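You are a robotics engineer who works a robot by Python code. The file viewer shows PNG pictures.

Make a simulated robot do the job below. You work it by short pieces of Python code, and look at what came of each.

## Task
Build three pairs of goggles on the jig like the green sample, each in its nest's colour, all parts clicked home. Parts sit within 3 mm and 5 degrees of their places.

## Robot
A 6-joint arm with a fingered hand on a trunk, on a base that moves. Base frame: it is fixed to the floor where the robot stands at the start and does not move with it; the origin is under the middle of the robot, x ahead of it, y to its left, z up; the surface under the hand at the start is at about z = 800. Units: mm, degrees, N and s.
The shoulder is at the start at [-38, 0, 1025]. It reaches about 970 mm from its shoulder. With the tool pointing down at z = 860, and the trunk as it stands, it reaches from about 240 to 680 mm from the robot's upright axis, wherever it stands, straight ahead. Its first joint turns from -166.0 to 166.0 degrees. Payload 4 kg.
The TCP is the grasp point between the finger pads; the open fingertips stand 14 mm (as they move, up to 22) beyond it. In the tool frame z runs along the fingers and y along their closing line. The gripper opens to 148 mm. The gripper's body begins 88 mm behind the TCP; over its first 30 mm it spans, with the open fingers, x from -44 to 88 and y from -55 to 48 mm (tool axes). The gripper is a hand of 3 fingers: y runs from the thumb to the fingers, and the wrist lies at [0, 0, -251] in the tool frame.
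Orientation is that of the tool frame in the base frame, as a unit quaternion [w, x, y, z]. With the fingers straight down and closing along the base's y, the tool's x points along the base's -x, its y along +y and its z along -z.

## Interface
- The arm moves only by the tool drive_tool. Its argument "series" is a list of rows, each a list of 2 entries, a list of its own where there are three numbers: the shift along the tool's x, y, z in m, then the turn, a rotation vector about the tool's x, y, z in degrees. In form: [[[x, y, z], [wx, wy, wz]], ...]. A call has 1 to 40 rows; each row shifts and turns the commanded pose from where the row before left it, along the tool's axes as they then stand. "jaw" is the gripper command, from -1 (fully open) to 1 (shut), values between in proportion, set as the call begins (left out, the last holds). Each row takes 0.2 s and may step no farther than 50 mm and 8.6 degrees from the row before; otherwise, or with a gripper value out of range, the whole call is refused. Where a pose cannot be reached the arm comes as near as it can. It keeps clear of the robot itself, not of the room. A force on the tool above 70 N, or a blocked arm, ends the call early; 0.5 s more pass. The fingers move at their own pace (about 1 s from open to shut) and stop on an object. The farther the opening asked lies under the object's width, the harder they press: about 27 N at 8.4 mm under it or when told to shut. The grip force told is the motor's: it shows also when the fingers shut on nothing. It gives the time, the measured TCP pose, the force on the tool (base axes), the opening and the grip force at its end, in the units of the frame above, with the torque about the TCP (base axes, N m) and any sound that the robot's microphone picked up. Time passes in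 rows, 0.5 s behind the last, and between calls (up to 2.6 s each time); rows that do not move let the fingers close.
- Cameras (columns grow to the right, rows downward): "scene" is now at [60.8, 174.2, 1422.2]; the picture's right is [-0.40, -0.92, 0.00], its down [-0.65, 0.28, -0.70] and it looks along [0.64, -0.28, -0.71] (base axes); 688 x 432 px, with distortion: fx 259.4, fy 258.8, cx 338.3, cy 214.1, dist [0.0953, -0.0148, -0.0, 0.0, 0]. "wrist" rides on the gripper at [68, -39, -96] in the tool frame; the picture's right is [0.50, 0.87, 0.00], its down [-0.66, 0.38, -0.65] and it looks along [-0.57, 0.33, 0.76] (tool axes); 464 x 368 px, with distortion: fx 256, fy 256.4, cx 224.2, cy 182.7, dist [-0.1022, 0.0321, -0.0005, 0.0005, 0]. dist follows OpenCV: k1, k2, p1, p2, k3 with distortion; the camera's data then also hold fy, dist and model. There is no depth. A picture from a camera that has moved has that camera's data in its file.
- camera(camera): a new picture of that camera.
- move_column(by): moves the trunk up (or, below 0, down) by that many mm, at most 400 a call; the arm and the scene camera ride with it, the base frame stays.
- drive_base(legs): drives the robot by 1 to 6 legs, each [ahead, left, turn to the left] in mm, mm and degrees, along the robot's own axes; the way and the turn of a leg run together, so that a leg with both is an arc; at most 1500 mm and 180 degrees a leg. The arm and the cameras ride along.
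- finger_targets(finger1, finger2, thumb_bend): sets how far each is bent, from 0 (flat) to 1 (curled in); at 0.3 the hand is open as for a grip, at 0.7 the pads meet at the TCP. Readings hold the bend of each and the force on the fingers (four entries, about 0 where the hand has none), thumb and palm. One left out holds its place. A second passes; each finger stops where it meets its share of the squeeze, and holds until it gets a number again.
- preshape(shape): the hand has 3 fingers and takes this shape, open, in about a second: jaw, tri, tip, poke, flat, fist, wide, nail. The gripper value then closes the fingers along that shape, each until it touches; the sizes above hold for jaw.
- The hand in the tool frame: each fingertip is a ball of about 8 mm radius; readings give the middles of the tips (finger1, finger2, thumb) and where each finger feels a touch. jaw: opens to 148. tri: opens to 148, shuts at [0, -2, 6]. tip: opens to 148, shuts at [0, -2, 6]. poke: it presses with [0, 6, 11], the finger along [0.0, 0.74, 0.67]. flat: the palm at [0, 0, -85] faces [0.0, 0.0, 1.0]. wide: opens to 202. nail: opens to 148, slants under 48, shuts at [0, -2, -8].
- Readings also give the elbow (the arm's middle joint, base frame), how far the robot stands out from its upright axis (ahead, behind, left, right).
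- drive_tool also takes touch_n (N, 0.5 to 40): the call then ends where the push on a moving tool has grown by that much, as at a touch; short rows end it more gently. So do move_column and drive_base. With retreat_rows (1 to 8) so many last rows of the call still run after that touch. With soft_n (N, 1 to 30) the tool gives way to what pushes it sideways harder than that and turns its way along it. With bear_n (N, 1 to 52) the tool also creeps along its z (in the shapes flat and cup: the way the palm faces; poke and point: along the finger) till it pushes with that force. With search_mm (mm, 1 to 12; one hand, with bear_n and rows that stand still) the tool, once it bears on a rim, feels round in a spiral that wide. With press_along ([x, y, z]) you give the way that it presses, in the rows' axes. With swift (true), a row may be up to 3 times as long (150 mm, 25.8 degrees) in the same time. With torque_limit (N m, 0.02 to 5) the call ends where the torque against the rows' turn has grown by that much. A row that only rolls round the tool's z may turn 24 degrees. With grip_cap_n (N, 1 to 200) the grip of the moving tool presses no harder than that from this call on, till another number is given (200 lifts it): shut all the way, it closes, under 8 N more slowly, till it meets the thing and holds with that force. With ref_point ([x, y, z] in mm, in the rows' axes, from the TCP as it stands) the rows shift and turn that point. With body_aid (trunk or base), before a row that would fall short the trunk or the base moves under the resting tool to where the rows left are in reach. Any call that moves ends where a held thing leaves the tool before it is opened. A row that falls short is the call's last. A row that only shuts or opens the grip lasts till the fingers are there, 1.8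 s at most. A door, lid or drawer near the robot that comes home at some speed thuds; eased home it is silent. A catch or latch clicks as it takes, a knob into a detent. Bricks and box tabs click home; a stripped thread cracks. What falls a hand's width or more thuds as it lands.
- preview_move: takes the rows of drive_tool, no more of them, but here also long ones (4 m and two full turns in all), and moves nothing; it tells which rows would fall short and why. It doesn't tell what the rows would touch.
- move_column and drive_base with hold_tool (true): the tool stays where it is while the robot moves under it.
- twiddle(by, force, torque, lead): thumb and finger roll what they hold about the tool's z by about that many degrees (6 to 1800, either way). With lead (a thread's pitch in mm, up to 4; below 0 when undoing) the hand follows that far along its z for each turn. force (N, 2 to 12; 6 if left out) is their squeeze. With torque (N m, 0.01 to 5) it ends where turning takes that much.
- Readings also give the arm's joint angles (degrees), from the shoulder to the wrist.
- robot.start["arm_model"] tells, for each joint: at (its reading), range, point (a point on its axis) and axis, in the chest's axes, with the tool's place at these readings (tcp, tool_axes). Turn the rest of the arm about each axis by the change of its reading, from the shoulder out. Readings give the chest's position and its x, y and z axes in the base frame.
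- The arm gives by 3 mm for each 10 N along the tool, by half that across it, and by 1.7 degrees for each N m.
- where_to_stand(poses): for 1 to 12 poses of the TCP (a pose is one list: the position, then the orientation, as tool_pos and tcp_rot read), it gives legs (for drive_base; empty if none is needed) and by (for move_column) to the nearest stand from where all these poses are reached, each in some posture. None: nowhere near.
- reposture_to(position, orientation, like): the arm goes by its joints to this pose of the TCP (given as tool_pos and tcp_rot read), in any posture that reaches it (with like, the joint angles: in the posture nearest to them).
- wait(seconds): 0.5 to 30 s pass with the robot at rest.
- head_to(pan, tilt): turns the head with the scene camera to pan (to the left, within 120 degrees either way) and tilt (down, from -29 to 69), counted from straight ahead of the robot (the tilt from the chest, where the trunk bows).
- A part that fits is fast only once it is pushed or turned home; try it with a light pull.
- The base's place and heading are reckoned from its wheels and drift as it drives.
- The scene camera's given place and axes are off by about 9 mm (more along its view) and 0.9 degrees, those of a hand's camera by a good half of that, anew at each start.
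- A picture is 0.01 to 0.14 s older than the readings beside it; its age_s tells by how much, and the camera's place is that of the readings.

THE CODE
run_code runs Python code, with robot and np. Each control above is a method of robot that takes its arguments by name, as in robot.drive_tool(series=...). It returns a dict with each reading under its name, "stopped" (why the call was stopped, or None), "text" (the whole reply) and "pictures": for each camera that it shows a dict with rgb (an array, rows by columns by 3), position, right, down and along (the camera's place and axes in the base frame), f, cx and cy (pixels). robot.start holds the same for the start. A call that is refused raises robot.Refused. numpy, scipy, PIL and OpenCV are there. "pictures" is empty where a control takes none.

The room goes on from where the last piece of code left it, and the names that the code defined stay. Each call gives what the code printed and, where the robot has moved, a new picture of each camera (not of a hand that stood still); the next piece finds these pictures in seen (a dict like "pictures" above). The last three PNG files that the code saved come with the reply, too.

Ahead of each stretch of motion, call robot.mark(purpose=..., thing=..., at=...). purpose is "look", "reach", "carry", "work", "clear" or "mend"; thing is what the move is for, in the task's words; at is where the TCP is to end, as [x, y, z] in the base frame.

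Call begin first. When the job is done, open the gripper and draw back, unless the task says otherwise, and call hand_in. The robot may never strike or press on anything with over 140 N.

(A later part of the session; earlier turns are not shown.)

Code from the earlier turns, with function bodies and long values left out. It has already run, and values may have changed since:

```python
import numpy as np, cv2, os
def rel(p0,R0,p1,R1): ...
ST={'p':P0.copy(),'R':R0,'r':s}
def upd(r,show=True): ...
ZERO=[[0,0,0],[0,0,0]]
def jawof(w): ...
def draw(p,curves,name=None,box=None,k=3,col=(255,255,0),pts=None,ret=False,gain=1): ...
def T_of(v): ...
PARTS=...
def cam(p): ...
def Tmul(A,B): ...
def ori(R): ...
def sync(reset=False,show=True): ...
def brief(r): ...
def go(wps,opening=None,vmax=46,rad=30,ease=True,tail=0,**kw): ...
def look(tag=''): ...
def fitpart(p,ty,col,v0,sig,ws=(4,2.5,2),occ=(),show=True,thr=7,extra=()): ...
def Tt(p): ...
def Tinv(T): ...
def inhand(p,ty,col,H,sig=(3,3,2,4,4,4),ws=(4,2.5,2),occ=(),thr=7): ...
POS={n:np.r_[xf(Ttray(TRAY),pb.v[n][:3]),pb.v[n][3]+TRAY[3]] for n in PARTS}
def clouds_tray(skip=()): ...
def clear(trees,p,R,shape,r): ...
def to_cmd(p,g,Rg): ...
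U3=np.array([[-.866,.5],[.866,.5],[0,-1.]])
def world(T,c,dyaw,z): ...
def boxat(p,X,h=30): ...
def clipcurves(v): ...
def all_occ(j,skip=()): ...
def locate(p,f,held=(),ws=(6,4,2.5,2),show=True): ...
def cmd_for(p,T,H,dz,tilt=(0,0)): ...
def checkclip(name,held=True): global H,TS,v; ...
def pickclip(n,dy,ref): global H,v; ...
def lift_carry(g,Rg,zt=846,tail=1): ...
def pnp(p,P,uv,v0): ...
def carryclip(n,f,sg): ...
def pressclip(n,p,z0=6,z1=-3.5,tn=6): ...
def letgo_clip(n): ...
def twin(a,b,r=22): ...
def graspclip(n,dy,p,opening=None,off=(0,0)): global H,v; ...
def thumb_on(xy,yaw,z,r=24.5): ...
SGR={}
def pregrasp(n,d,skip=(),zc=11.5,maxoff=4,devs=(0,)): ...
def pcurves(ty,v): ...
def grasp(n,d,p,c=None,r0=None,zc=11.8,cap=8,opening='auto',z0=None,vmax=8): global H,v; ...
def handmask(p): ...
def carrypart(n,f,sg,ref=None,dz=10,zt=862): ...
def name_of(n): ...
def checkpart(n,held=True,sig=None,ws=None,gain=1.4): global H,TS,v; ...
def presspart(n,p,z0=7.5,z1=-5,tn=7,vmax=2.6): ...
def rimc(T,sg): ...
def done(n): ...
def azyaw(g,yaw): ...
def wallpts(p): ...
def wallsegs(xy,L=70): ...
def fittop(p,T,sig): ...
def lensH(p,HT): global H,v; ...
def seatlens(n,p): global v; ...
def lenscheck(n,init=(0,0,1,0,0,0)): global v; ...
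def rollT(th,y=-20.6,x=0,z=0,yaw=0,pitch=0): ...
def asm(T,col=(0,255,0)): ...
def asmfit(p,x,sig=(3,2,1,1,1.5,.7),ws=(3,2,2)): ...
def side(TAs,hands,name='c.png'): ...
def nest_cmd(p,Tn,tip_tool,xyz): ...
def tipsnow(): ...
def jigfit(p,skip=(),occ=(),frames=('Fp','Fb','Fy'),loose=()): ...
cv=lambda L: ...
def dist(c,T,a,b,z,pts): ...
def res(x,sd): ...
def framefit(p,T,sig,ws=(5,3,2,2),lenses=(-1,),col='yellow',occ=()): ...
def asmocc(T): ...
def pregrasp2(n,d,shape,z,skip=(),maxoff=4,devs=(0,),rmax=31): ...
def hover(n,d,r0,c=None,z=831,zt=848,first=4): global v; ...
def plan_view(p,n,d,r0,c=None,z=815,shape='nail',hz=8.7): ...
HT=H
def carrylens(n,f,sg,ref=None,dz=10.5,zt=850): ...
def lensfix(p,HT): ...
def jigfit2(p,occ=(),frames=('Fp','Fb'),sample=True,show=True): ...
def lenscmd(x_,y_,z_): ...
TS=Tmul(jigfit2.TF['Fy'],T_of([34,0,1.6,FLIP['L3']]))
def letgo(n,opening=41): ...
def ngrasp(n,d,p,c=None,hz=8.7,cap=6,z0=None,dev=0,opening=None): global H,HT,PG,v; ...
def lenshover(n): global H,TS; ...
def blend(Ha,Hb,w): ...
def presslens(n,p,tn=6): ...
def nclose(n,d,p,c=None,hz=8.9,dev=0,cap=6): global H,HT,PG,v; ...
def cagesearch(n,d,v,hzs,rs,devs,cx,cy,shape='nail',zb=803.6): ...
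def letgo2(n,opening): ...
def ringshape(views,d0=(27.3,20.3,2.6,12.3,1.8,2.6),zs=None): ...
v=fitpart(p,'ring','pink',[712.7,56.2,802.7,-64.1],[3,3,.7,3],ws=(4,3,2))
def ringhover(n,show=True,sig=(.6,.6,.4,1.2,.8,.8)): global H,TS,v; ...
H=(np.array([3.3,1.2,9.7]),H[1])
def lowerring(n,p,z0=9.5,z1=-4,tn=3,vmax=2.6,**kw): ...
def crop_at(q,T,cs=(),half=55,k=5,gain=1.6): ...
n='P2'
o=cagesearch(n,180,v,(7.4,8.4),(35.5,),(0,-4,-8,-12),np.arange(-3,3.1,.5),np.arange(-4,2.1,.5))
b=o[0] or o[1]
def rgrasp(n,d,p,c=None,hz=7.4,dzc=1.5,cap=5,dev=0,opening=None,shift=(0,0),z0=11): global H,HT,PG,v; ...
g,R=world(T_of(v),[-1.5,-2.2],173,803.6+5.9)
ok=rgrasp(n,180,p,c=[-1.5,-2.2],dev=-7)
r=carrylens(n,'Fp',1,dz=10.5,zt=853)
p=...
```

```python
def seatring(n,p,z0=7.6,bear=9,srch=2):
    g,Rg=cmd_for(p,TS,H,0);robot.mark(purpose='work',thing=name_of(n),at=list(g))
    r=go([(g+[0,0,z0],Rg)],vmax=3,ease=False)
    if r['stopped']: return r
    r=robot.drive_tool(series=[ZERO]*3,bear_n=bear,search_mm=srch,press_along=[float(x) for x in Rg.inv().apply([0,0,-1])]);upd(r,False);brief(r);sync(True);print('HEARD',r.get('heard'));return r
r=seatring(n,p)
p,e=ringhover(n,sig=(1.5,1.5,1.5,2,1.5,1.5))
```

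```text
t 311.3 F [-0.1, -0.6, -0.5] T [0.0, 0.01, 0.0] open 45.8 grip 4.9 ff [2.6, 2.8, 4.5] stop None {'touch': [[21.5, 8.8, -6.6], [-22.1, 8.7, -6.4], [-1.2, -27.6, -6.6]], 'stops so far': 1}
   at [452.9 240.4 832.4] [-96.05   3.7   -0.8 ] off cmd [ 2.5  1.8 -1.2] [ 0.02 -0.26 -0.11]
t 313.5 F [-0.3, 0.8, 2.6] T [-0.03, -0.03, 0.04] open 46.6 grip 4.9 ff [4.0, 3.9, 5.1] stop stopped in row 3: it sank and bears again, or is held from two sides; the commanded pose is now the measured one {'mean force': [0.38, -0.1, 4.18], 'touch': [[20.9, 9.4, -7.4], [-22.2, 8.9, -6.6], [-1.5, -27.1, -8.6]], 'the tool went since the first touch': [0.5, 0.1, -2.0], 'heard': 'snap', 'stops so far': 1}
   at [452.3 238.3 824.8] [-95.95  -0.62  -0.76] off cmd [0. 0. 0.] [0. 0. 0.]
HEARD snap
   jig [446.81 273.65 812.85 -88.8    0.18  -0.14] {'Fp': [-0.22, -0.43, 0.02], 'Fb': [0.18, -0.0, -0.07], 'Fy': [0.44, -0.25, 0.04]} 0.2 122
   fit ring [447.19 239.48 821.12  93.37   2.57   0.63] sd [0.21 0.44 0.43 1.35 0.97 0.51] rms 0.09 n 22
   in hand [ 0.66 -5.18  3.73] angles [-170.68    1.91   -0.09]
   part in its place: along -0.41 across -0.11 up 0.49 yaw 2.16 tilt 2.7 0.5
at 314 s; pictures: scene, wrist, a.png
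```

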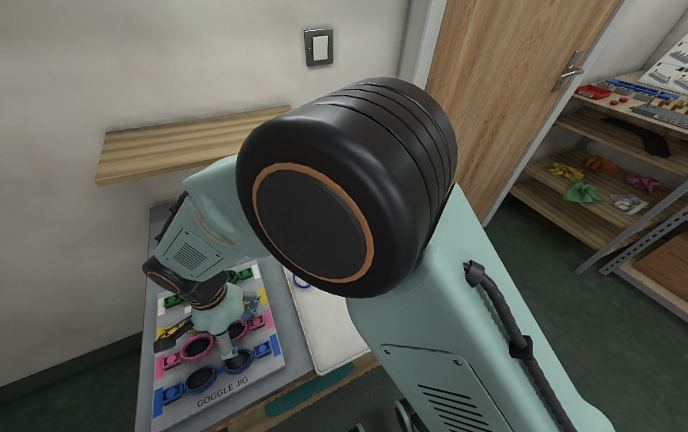

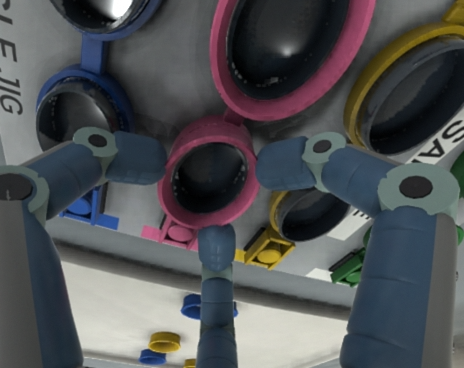

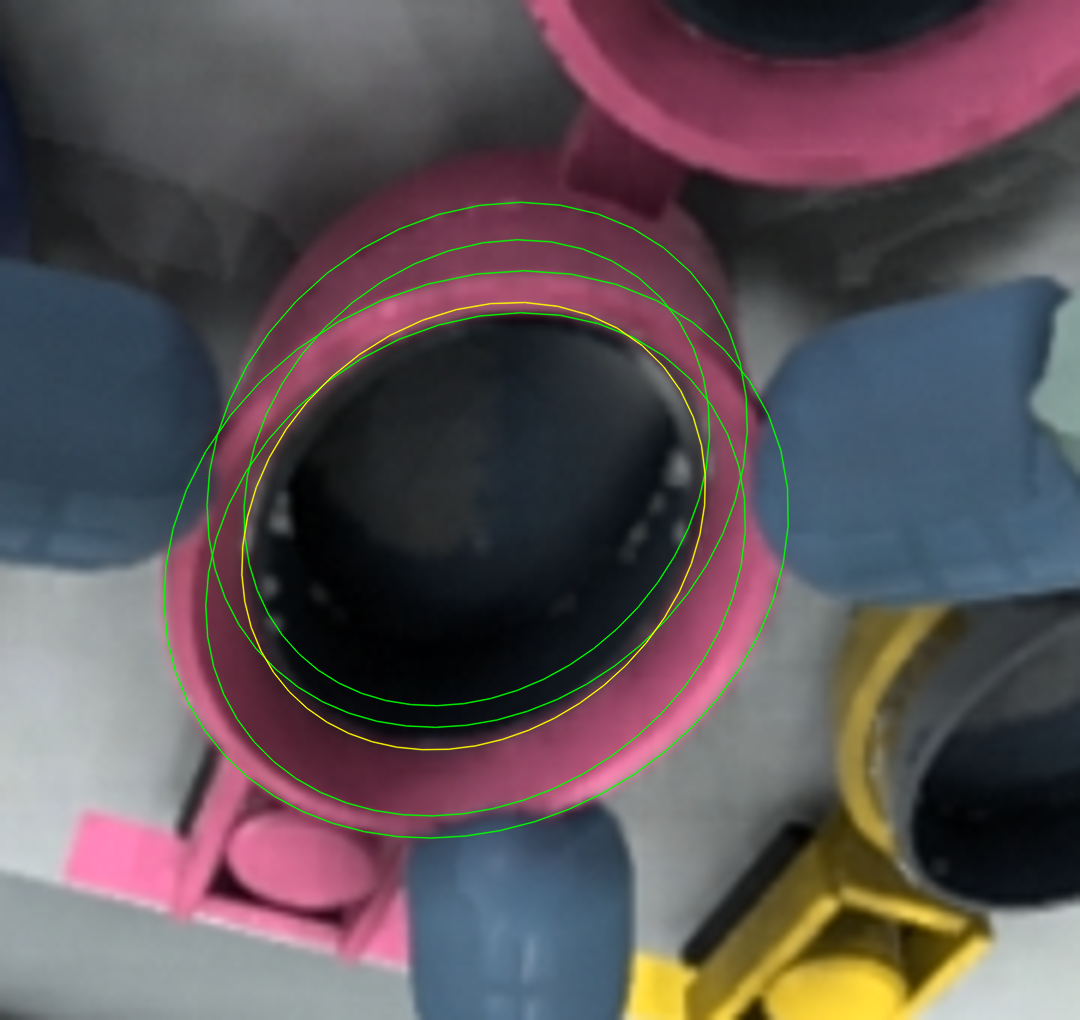

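```python
print(ST['r']['fingertips'])
def letgo3(n,opening,single):
    done(n);robot.mark(purpose='clear',thing=name_of(n),at=list(ST['q']+[0,0,25]))
    off=H[0][:2]-2.8*U3[single];off=np.clip(off,-2.5,2.5)
    dz=float(np.clip(ST['r']['wrist_force'][2]*.33,0,3.5));c=ST['c']+[0,0,dz]+ST['cR'].apply([off[0],off[1],0]);m=ST['c']*.7+c*.3
    r=robot.drive_tool(series=[rel(ST['c'],ST['cR'],m,ST['cR']),rel(m,ST['cR'],c,ST['cR']),ZERO],jaw=jawof(opening),grip_cap_n=200);upd(r,False);brief(r);ST['c']=c;sync(bool(r['stopped']));print('   tips',r['fingertips']);return r
print(U3);r=letgo3('P2',52,2)
q=look();draw(cam(q),[],'c.png',box=(130,90,310,260),k=5,gain=1.5)
if max(r['finger forces'])<.8:
    n='B2';POS[n]=np.array([508.5,-174.3,803.4,-94.]);p=hover(n,0,36,z=831,zt=853,first=5)
    o=cagesearch(n,0,v,(7.4,),(35.5,),(0,-4,4),np.arange(-3,3.1,.5),np.arange(1,5.1,.5))
    b=o[0];plan_view(p,n,b[5],35.5,c=b[6:8],hz=7.4)
```

```text
[[24.8, 12.5, -8.2], [-25.3, 14.0, -9.3], [-0.3, -33.0, -7.3]]
[[-0.866  0.5  ]
 [ 0.866  0.5  ]
 [ 0.    -1.   ]]
t 314.8 F [0.8, -0.3, -0.1] T [-0.02, 0.0, 0.02] open 48.9 grip 0.1 ff [0.3, 1.1, 0.1] stop None {'touch': [[22.2, 9.3, -7.3], [-24.3, 8.8, -7.2], None], 'stops so far': 1}
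   at [451.1 239.9 824.3] [-96.08  -0.76  -0.83] off cmd [ 1.1  0.6 -1.4] [-0.13 -0.14 -0.07]
   tips [[26.6, 14.2, -9.7], [-28.3, 16.3, -8.3], [-0.9, -34.8, -4.8]]
at 315 s; pictures: scene, wrist, c.png
```

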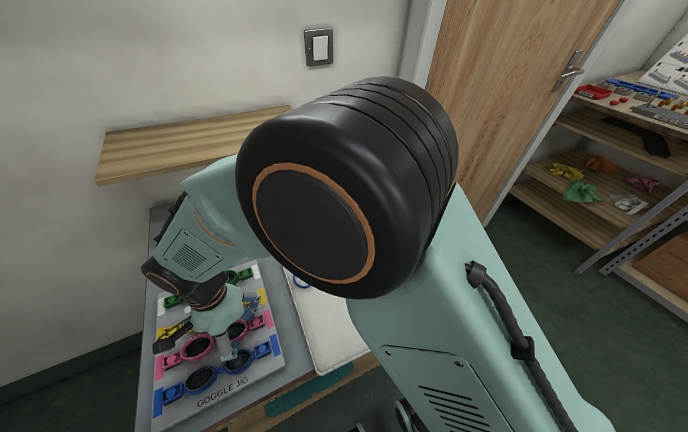

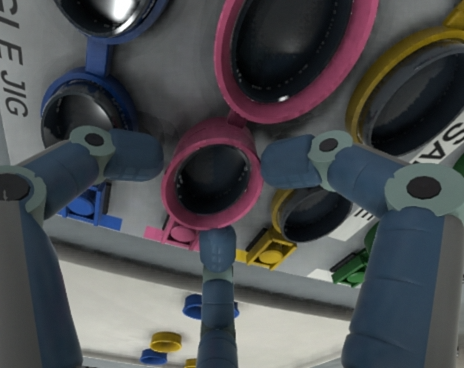

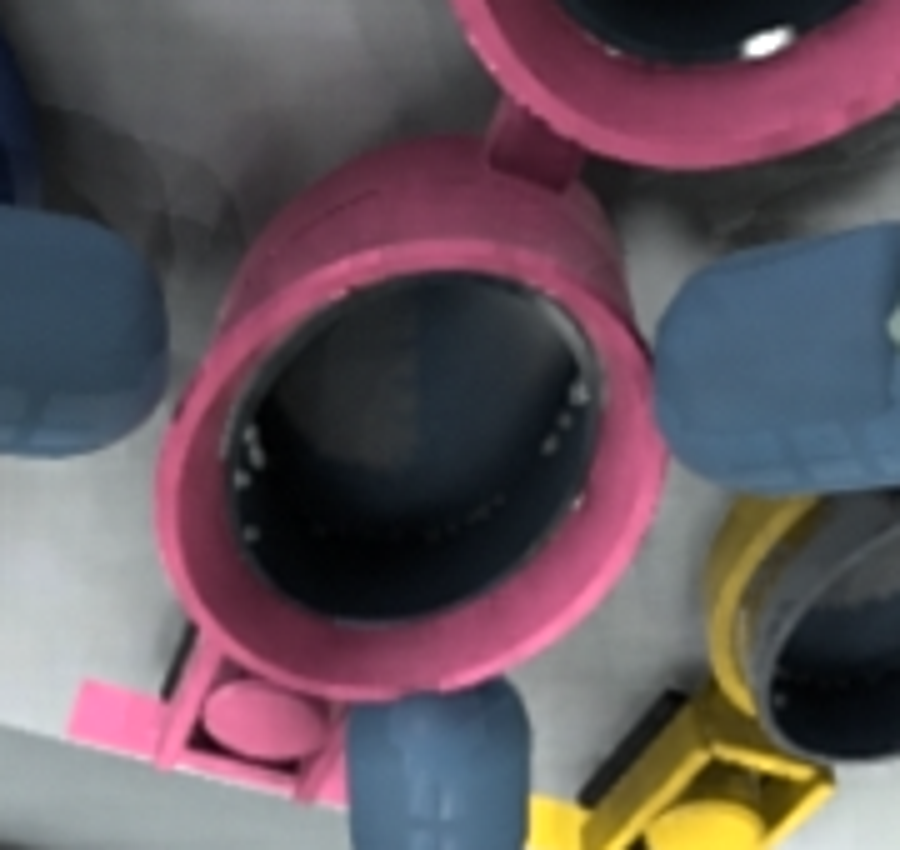

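```python
c=ST['c']+ST['cR'].apply([0,1.0,-.6])
r=robot.drive_tool(series=[rel(ST['c'],ST['cR'],c,ST['cR'])],jaw=jawof(56));upd(r,False);brief(r);ST['c']=c;sync(bool(r['stopped']));print(r['fingertips'])
if max(r['finger forces'])<.5:
    n='B2';POS[n]=np.array([508.5,-174.3,803.4,-94.]);p=hover(n,0,36,z=831,zt=853,first=5)
    o=cagesearch(n,0,v,(7.4,),(35.5,),(0,-4,4),np.arange(-3,3.1,.5),np.arange(1,5.1,.5))
    b=o[0];plan_view(p,n,b[5],35.5,c=b[6:8],hz=7.4)
```

```text
t 315.4 F [0.9, 1.0, 2.5] T [-0.07, -0.02, 0.01] open 51.5 grip 0.1 ff [0.1, 2.7, 0.0] stop None {'touch': [None, [-29.3, 10.5, 2.0], None], 'stops so far': 1}
   at [451.9 240.2 825.1] [-96.03  -0.6   -0.75] off cmd [ 0.8  1.1 -1.2] [-0.08  0.02  0.01]
[[30.1, 16.2, -6.2], [-29.5, 15.2, -5.1], [0.2, -37.3, -3.6]]
at 315 s; pictures: scene, wrist
```

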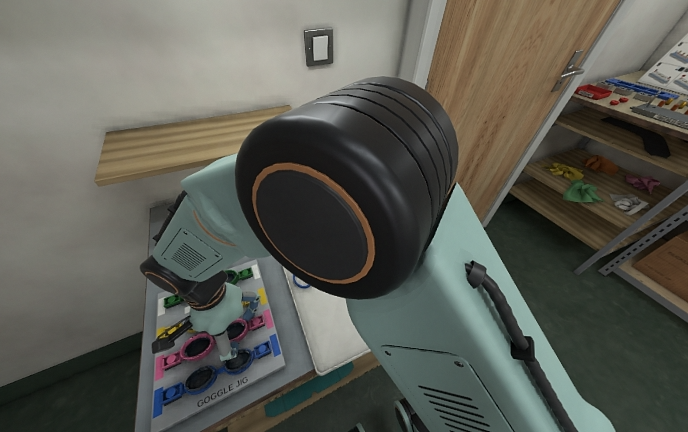

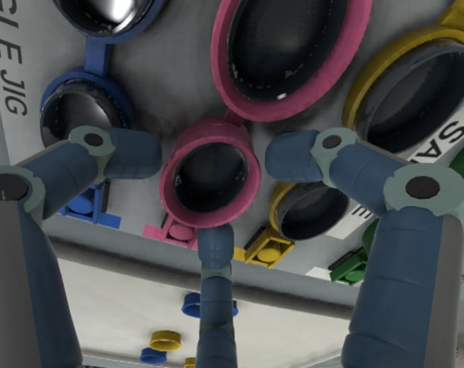

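```python
n='B2';POS[n]=np.array([508.5,-174.3,803.4,-94.]);p=hover(n,0,36,z=831,zt=853,first=6)
o=cagesearch(n,0,v,(7.4,),(35.5,),(0,-4,4),np.arange(-3,3.1,.5),np.arange(1,5.1,.5))
b=o[0];plan_view(p,n,b[5],35.5,c=b[6:8],hz=7.4)
```

```text
yaw -96 -> -94
t 318.5 F [-0.1, 0.4, -0.1] T [-0.01, 0.01, -0.02] open 55.0 grip 0.0 ff [0.1, 0.0, 0.0] stop None {'stops so far': 1}
   at [ 508.3 -173.2  827.9] [-93.83   0.     0.25] off cmd [-3.   1.2 -3.1] [0.17 0.   0.25]
   fit ring [ 508.79 -172.75  802.11  -93.73] sd [0.05 0.08 0.13 0.32] rms 0.23 n 89
   tips [[31.3, 17.7, -4.2], [-30.4, 18.0, -4.2], [0.2, -37.3, -3.6]]
(0.9, 0.9, (1.0, 'wall', 1), 7.4, 35.5, 0, 0.0, 3.0)
   clearance [(1.3, 'wall', 1), (26.4, 'Y1', 0), (31.3, 'Y2', 1)]
at 319 s; pictures: scene, wrist, a.png, b.png
```

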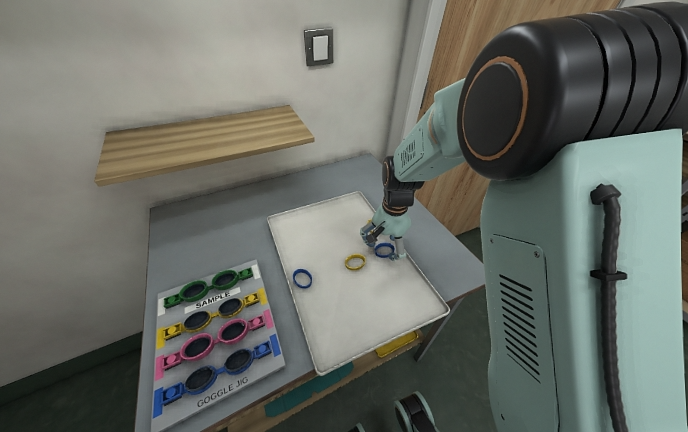

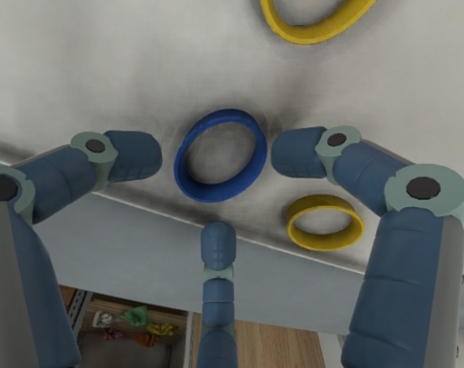

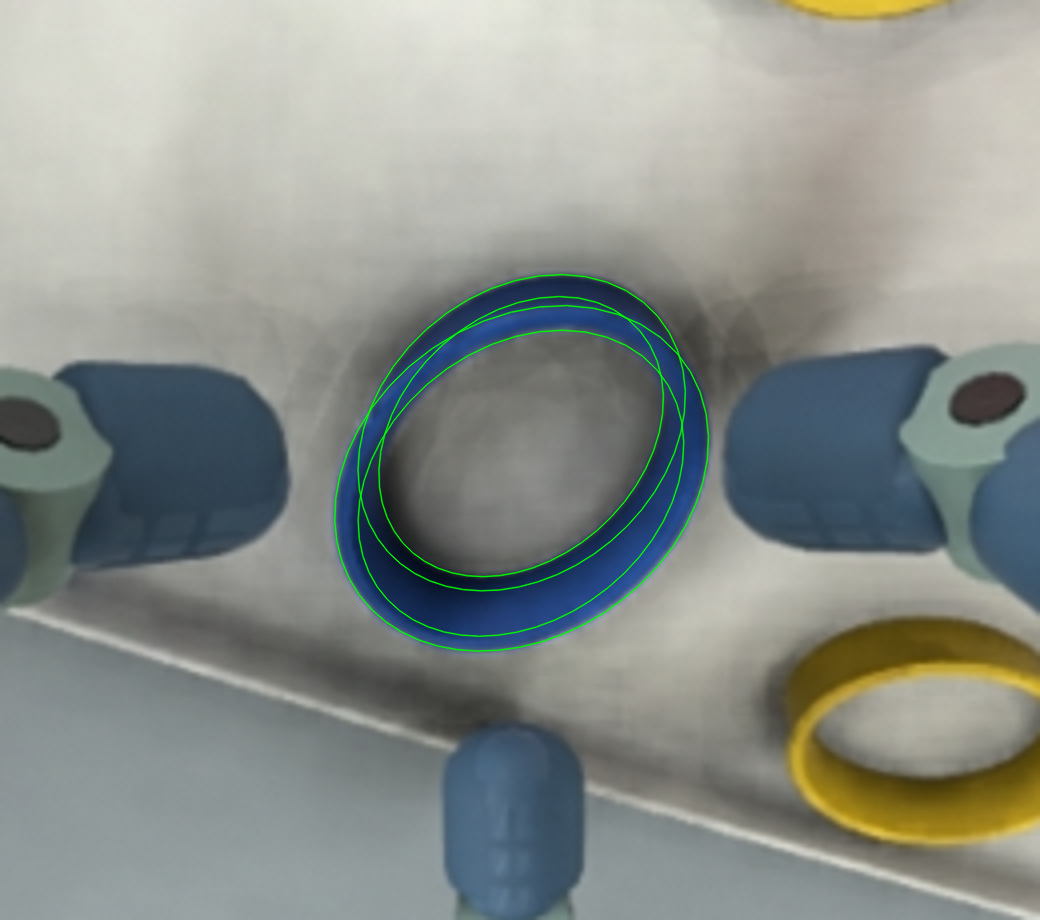

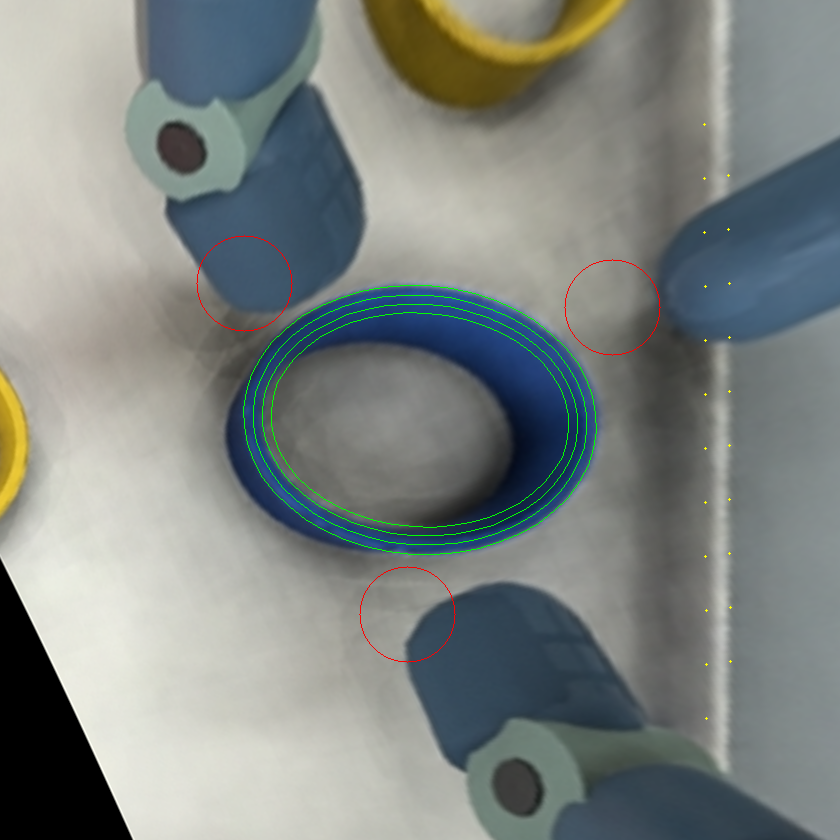

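```python
g,R=world(T_of(v),[0,3],0,803.6+6.3);print(clear(clouds_tray([n]),g,R,'nail',30))
ok=rgrasp(n,0,p,c=[-.3,3.2],hz=7.6,dzc=1.3);print(ok)
if ok:
    r=carrylens(n,'Fb',-1,dz=10,zt=853)
    if not r['stopped']: p,e=ringhover(n,sig=(1.5,1.5,1,2,1.5,1.5))
```

```text
[(1.6, 'wall', 1), (26.4, 'Y1', 0), (31.4, 'Y2', 1)]
t 319.8 F [1.1, 0.6, 1.2] T [-0.03, -0.01, -0.01] open 55.0 grip 0.0 ff [0.1, 0.5, 0.0] stop None {'touch': [None, [-47.2, 24.9, -6.0], None], 'stops so far': 1}
   at [ 515.2 -174.5  811.4] [-93.79   0.19   0.07] off cmd [ 0.2 -0.6 -1.4] [0.11 0.19 0.07]
   fit ring [ 510.54 -174.57  804.64  -93.3 ] sd [0.05 0.08 0.11 0.31] rms 0.29 n 79
   before [-0.4 -4.7  6.8]
t 320.9 F [0.2, 0.0, 0.4] T [-0.01, 0.01, -0.02] open 45.3 grip 5.2 ff [3.1, 3.4, 3.9] stop None {'mean force': [-0.13, 0.02, 0.15], 'touch': [[22.8, 9.6, -5.7], [-20.5, 8.6, -5.4], [0.3, -26.0, -8.7]], 'stops so far': 1}
   at [ 514.4 -173.6  809.4] [-93.88   0.17   0.21] off cmd [-0.6  0.3 -2.9] [0.02 0.17 0.21]
   fit ring [ 509.34 -172.93  804.12  -95.5    -3.08   -1.53] sd [0.06 0.14 0.17 0.46 0.25 0.21] rms 0.20 n 66
   in hand [ 0.35 -5.11  5.31] angles [-1.58 -3.23 -1.75]
   tips [[25.0, 14.6, -8.8], [-23.3, 14.1, -8.6], [0.8, -32.1, -5.7]]
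True
   yaw -94 -> -87
t 324.5 F [0.3, -0.8, 1.5] T [0.06, -0.01, 0.01] open 44.3 grip 5.0 ff [4.5, 3.1, 5.4] stop None {'touch': [[22.1, 7.6, -2.6], [-19.7, 8.4, -6.4], [1.3, -27.3, -7.1]], 'stops so far': 1}
   at [391.  307.9 834.8] [-87.35   3.14   1.51] off cmd [ 0.6  1.2 -0.8] [-0.01 -0.05 -0.3 ]
   jig [446.98 274.87 811.77 -88.73   0.1   -0.02] {'Fp': [-0.04, -0.11, -0.01], 'Fb': [-0.24, 0.04, -0.19], 'Fy': [0.14, -0.33, 0.03]} 0.24 288
   fit ring [383.93 308.76 829.26 -89.1   -4.91  -3.37] sd [0.24 0.33 0.44 1.22 0.66 0.48] rms 0.42 n 33
   in hand [ 1.03 -7.31  5.12] angles [-1.42 -8.1  -4.8 ]
   part in its place: along -1.04 across -2.64 up 9.91 yaw -0.03 tilt -5.0 -3.3
at 325 s; pictures: scene, wrist, c.png, a.png
```

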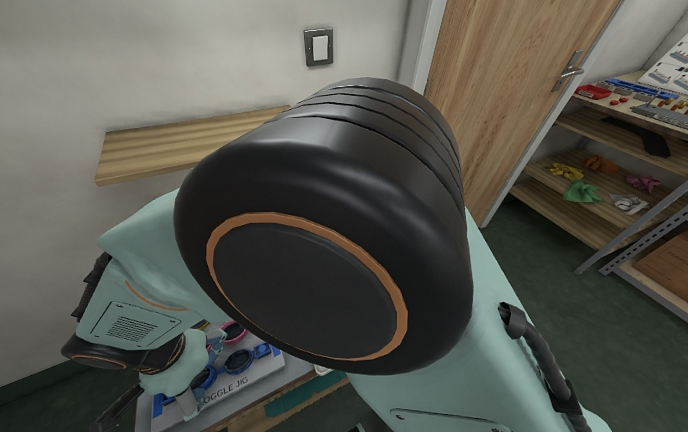

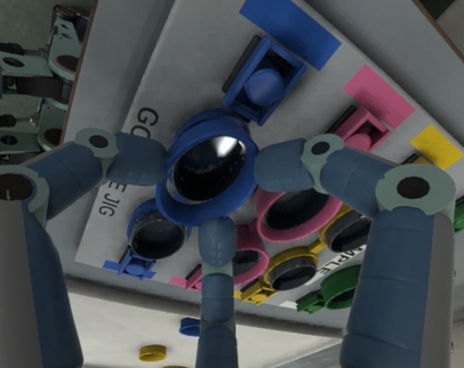

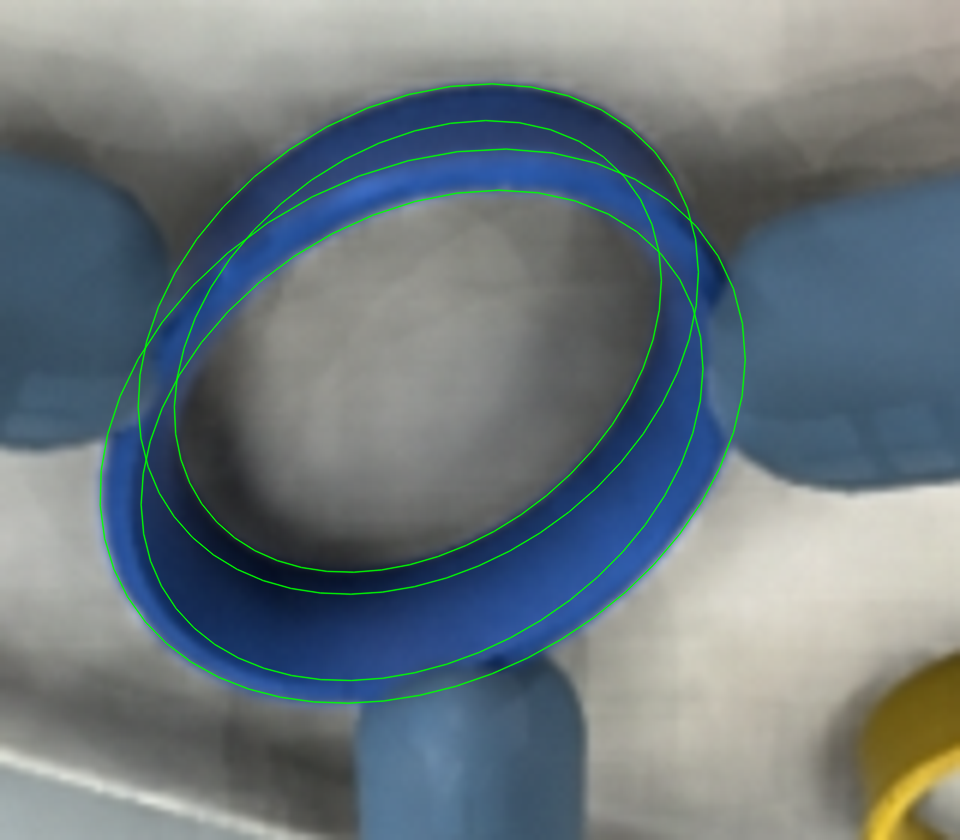

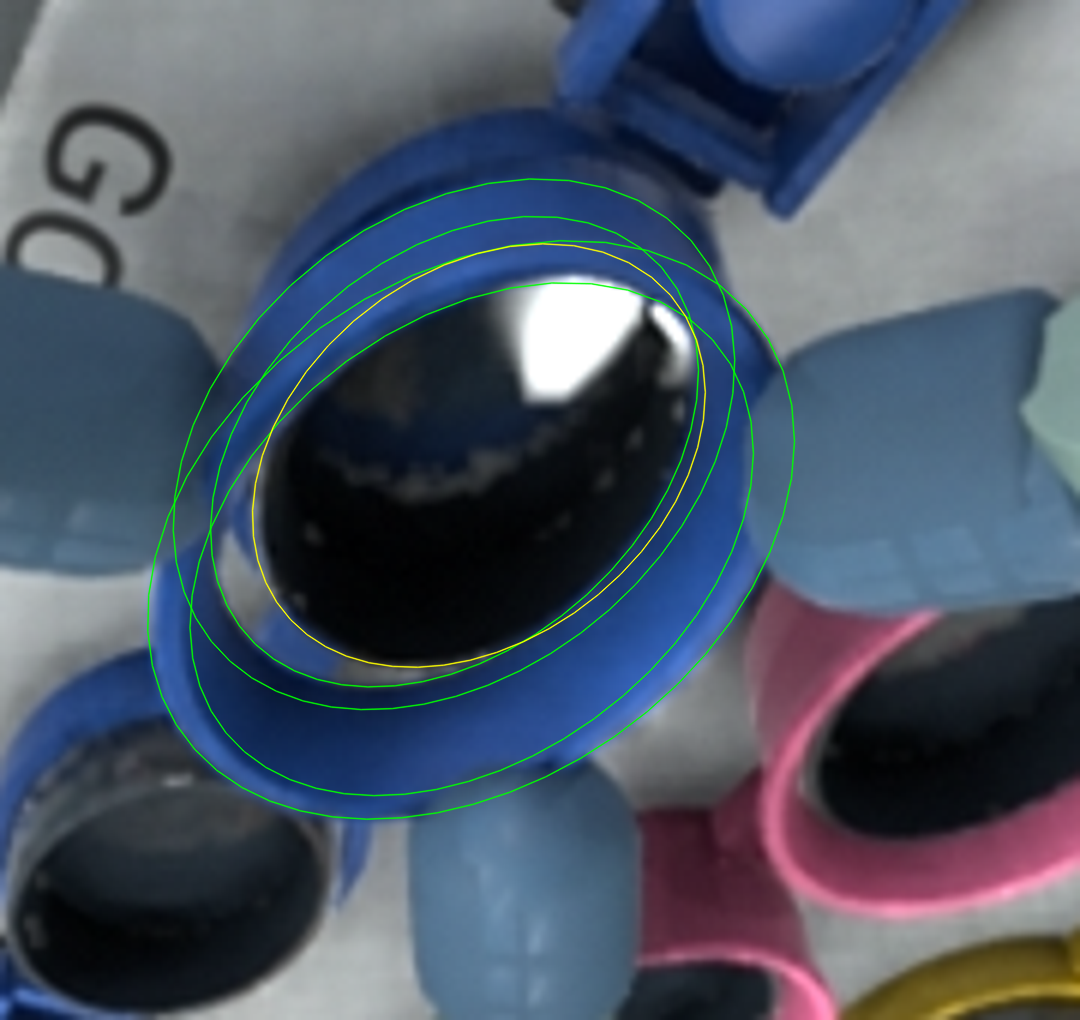

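```python
p,e=ringhover(n,sig=(2,2,1.5,3,3,3));p,e=ringhover(n,sig=(2,2,1.5,3,3,3))
g,Rg=cmd_for(p,TS,H,0);print(ori(Rg));robot.mark(purpose='carry',thing=name_of(n),at=list(g))
r=go([(g+[0,0,8.5],Rg)],vmax=2,ease=False)
p,e=ringhover(n,sig=(2,2,1.5,3,3,3))
```

```text
jig [446.98 274.87 811.77 -88.73   0.1   -0.02] {'Fp': [0.07, -0.41, 0.01], 'Fb': [-0.19, 0.02, -0.18], 'Fy': [0.15, -0.33, 0.04]} 0.25 291
   fit ring [383.35 309.66 830.35 -86.93  -6.83  -2.84] sd [0.31 0.41 0.54 1.64 0.81 0.64] rms 0.21 n 32
   in hand [ 1.97 -7.8   4.03] angles [  0.75 -10.07  -4.15]
   part in its place: along -1.98 across -3.18 up 11.00 yaw 2.16 tilt -6.9 -2.8
   jig [446.98 274.87 811.77 -88.73   0.1   -0.02] {'Fp': [0.12, -0.45, 0.01], 'Fb': [-0.22, 0.02, -0.17], 'Fy': [0.11, -0.32, 0.04]} 0.24 292
   fit ring [383.03 309.87 830.82 -84.76  -7.56  -1.95] sd [0.3  0.4  0.54 1.5  0.75 0.58] rms 0.19 n 37
   in hand [ 2.21 -8.08  3.55] angles [  2.83 -10.84  -3.14]
   part in its place: along -2.17 across -3.49 up 11.48 yaw 4.28 tilt -7.7 -1.9
[-91.77  10.87   3.63]
t 325.6 F [-0.1, -0.3, 1.2] T [0.0, -0.02, 0.06] open 44.0 grip 4.6 ff [4.0, 3.4, 5.0] stop None {'touch': [[22.9, 8.2, -2.5], [-19.0, 6.9, -5.4], [1.0, -27.3, -5.9]], 'stops so far': 1}
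   at [393.  305.2 832.9] [-91.92  10.79   3.78] off cmd [-0.1  1.3 -0.5] [-0.15 -0.08  0.15]
   jig [446.49 275.42 812.63 -88.7    0.15   0.04] {'Fp': [0.1, -0.1, 0.0], 'Fb': [-0.01, -0.07, -0.13], 'Fy': [0.06, -0.37, -0.0]} 0.32 281
   fit ring [386.36 307.85 826.83 -90.61   0.55   1.28] sd [0.15 0.2  0.25 0.75 0.28 0.3 ] rms 0.23 n 40
   in hand [ 2.04 -7.76  4.88] angles [  1.05 -10.27  -2.64]
   part in its place: along 0.22 across 0.43 up 6.63 yaw -1.77 tilt 0.4 1.2
at 326 s; pictures: scene, wrist, a.png
```

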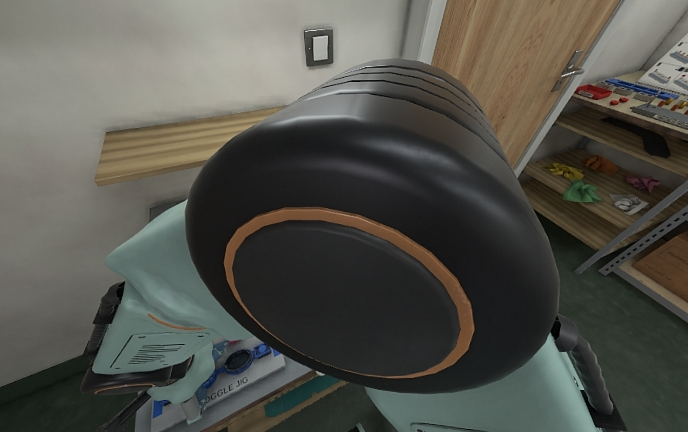

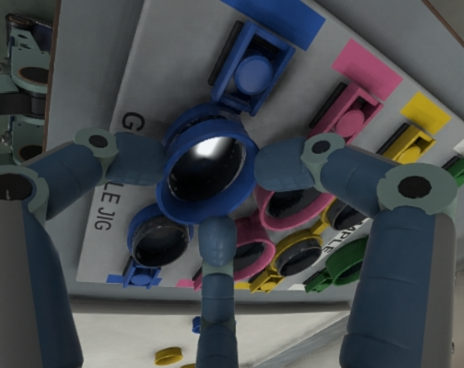

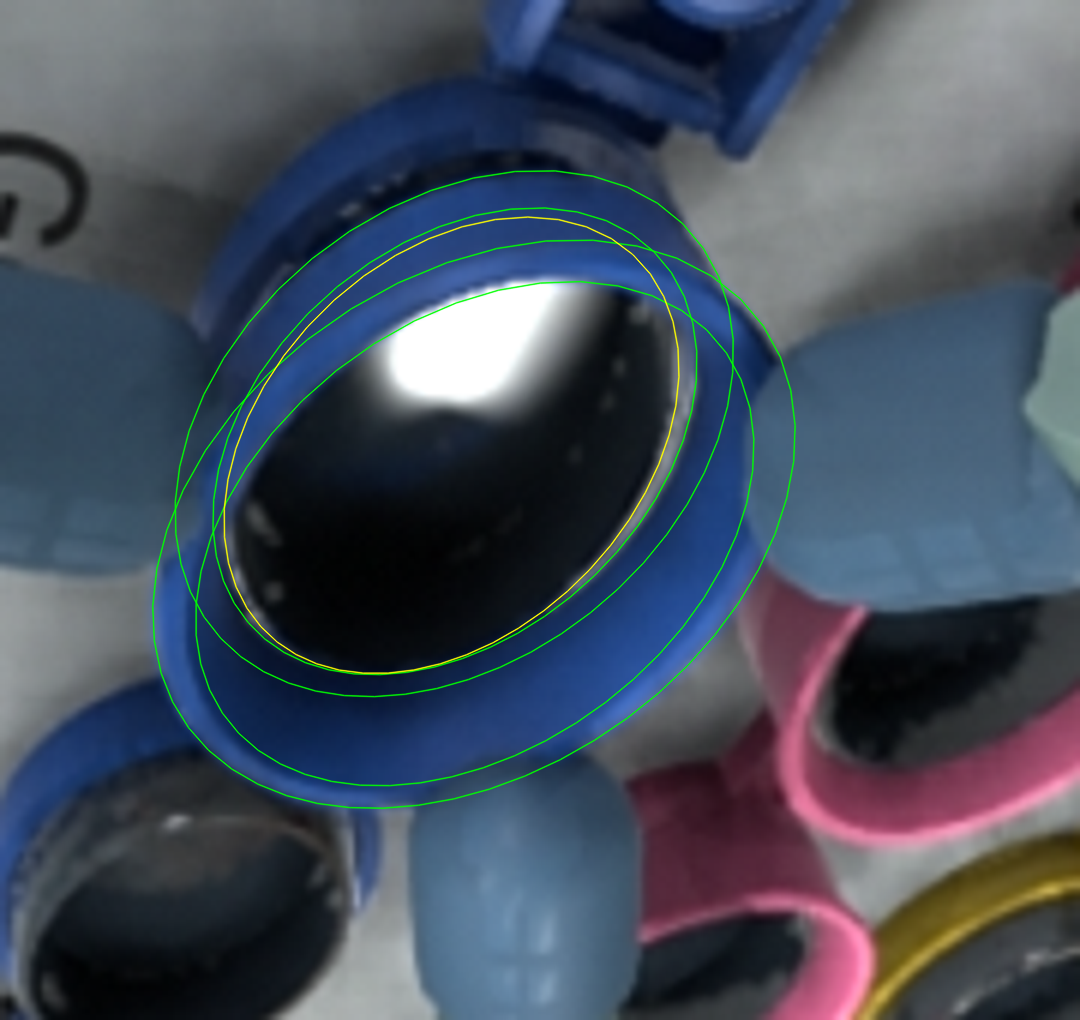

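```python
r=seatring(n,p,z0=6.4)
p,e=ringhover(n,sig=(1.5,1.5,1.5,2,2.5,2.5));print(ST['r']['fingertips'])
```

```text
t 326.1 F [0.3, -0.8, 0.3] T [-0.02, 0.0, 0.01] open 44.0 grip 5.6 ff [4.0, 3.3, 4.7] stop None {'touch': [[22.5, 7.1, -1.8], [-18.8, 7.2, -4.7], [0.6, -26.0, -6.5]], 'stops so far': 1}
   at [392.8 305.9 833.4] [-90.08  10.15   2.86] off cmd [-0.1  1.4  0.2] [-0.32 -0.23  0.11]
t 328.7 F [0.7, -0.3, 3.4] T [0.06, 0.02, 0.01] open 45.0 grip 4.9 ff [4.7, 3.5, 4.7] stop stopped in row 3: it sank and bears again, or is held from two sides; the commanded pose is now the measured one {'mean force': [0.34, -0.34, 4.63], 'touch': [[22.5, 7.7, -3.5], [-18.8, 7.3, -6.2], [2.1, -26.5, -4.9]], 'the tool went since the first touch': [-0.2, 0.0, -0.9], 'heard': 'snap', 'stops so far': 1}
   at [392.9 305.1 825.6] [-89.39  10.14   3.21] off cmd [0. 0. 0.] [0. 0. 0.]
HEARD snap
   jig [447.24 274.5  811.69 -88.68   0.08   0.03] {'Fp': [0.16, -0.25, -0.06], 'Fb': [-0.19, -0.51, -0.01], 'Fy': [0.1, -0.49, 0.01]} 0.3 268
   fit ring [386.48 307.03 819.89 -87.93   0.25  -0.41] sd [0.44 0.52 0.61 1.52 0.8  0.58] rms 0.14 n 22
   in hand [ 1.76 -7.35  4.6 ] angles [  1.52 -10.07  -3.23]
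   part in its place: along 0.26 across 0.30 up 0.56 yaw 0.76 tilt 0.2 -0.4
[[25.0, 14.6, -9.0], [-22.2, 12.1, -9.7], [-0.5, -31.3, -7.2]]
at 329 s; pictures: scene, wrist, a.png
```

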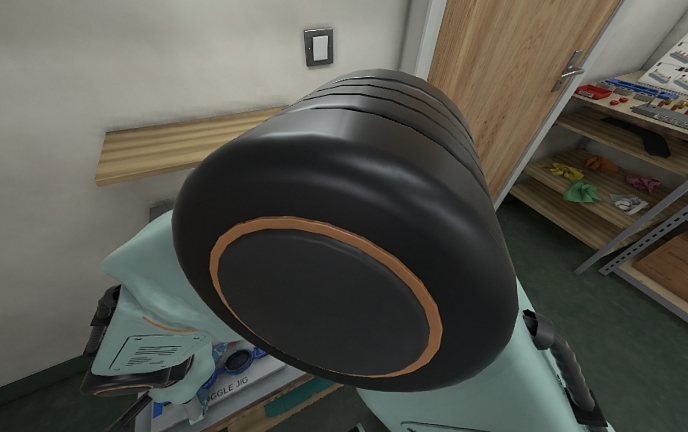

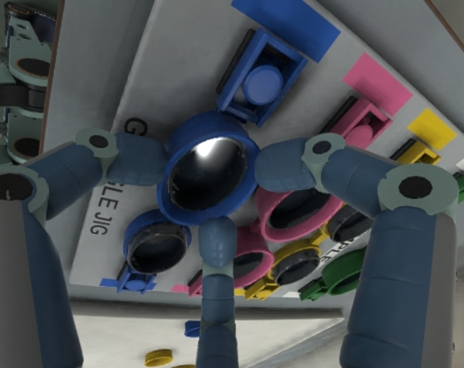

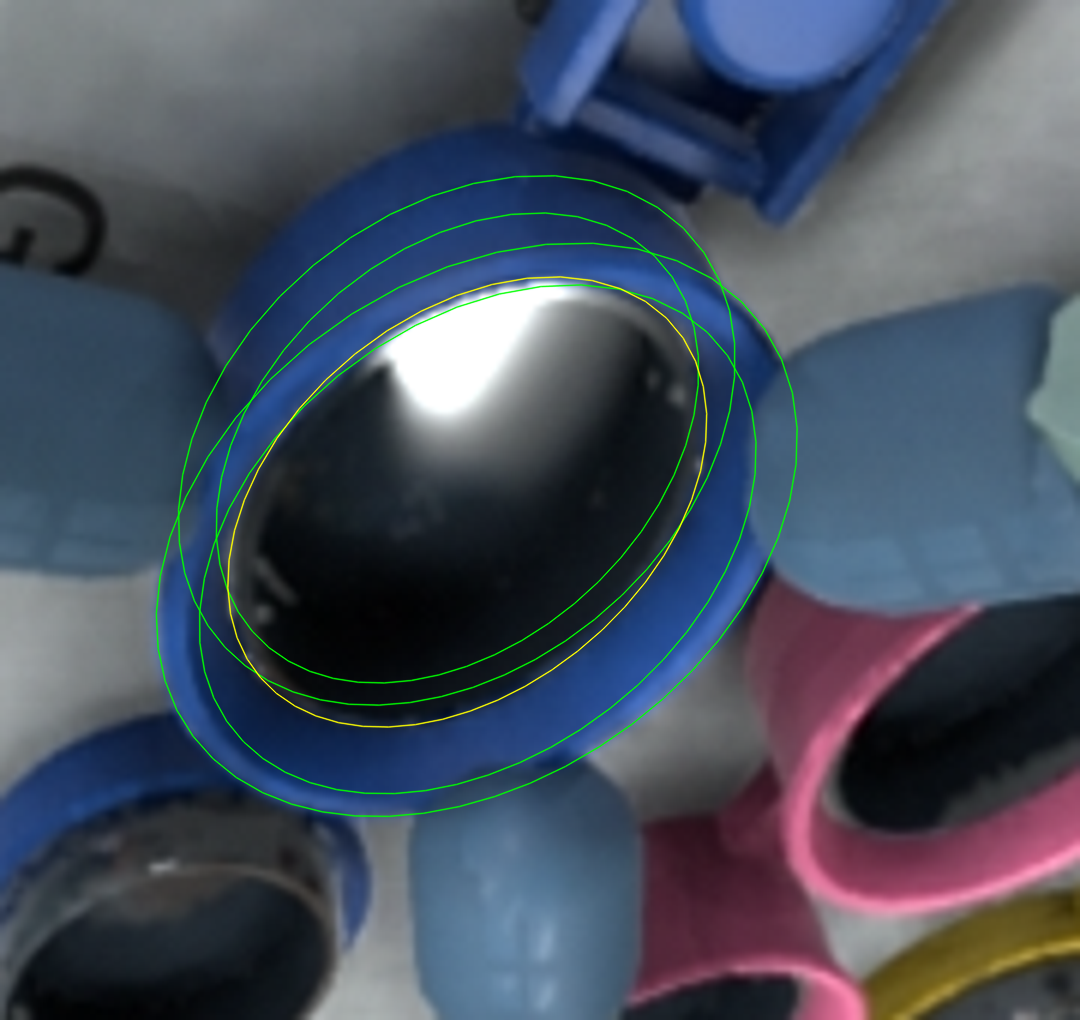

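```python
r=letgo3('B2',56,2)
if max(r['finger forces'])<1.5:
    n='B1';POS[n]=np.array([514.7,66.7,803.4,20.6]);p=hover(n,-14,36,c=[2,1.5],z=831,zt=853,first=7)
    o=cagesearch(n,0,v,(7.6,),(35.5,),(-8,),np.arange(-1,4.1,.5),np.arange(-1,4.1,.5))+cagesearch(n,0,v,(7.6,),(35.5,),(-12,),np.arange(-1,4.1,.5),np.arange(-1,4.1,.5))+cagesearch(n,0,v,(7.6,),(35.5,),(-16,),np.arange(-1,4.1,.5),np.arange(-1,4.1,.5))
    b=o[1];plan_view(p,n,b[5],35.5,c=b[6:8],hz=7.6)
```

```text
t 330.5 F [0.4, -0.2, -0.3] T [-0.01, 0.0, 0.01] open 55.0 grip 0.0 ff [0.0, 0.0, 0.0] stop None {'stops so far': 1}
   at [390.6 307.4 826.1] [-89.46  10.23   3.1 ] off cmd [ 0.1  0.5 -0.3] [-0.07  0.09 -0.11]
   tips [[30.3, 16.8, -4.1], [-31.2, 17.4, -3.9], [-0.1, -35.9, -3.9]]
   yaw -87 -> 7
t 334.4 F [0.6, -0.8, -0.5] T [0.0, 0.02, 0.03] open 55.0 grip 0.1 ff [0.0, 0.0, 0.1] stop None {'stops so far': 1}
   at [515.3  69.5 832.5] [6.7  0.22 0.01] off cmd [-0.7  0.7  1.5] [0.1  0.22 0.01]
   fit ring [516.1   68.09 804.72  20.25] sd [0.08 0.06 0.14 0.33] rms 0.36 n 95
   tips [[30.3, 16.8, -4.1], [-31.2, 17.4, -3.9], [-0.1, -35.9, -3.9]]
(-2.2, 0.2, (-2.2, 'wall', 1), 7.6, 35.5, -8, 1.5, 1.5)
(-0.5, 0.0, (-0.5, 'wall', 1), 7.6, 35.5, -12, 2.0, 1.0)
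(0.7, 0.7, (0.7, 'wall', 1), 7.6, 35.5, -16, 3.0, 1.5)
   clearance [(-0.2, 'wall', 1), (58.7, 'Y1', 2), (178.5, 'Y2', 2)]
at 334 s; pictures: scene, wrist, a.png, b.png
```

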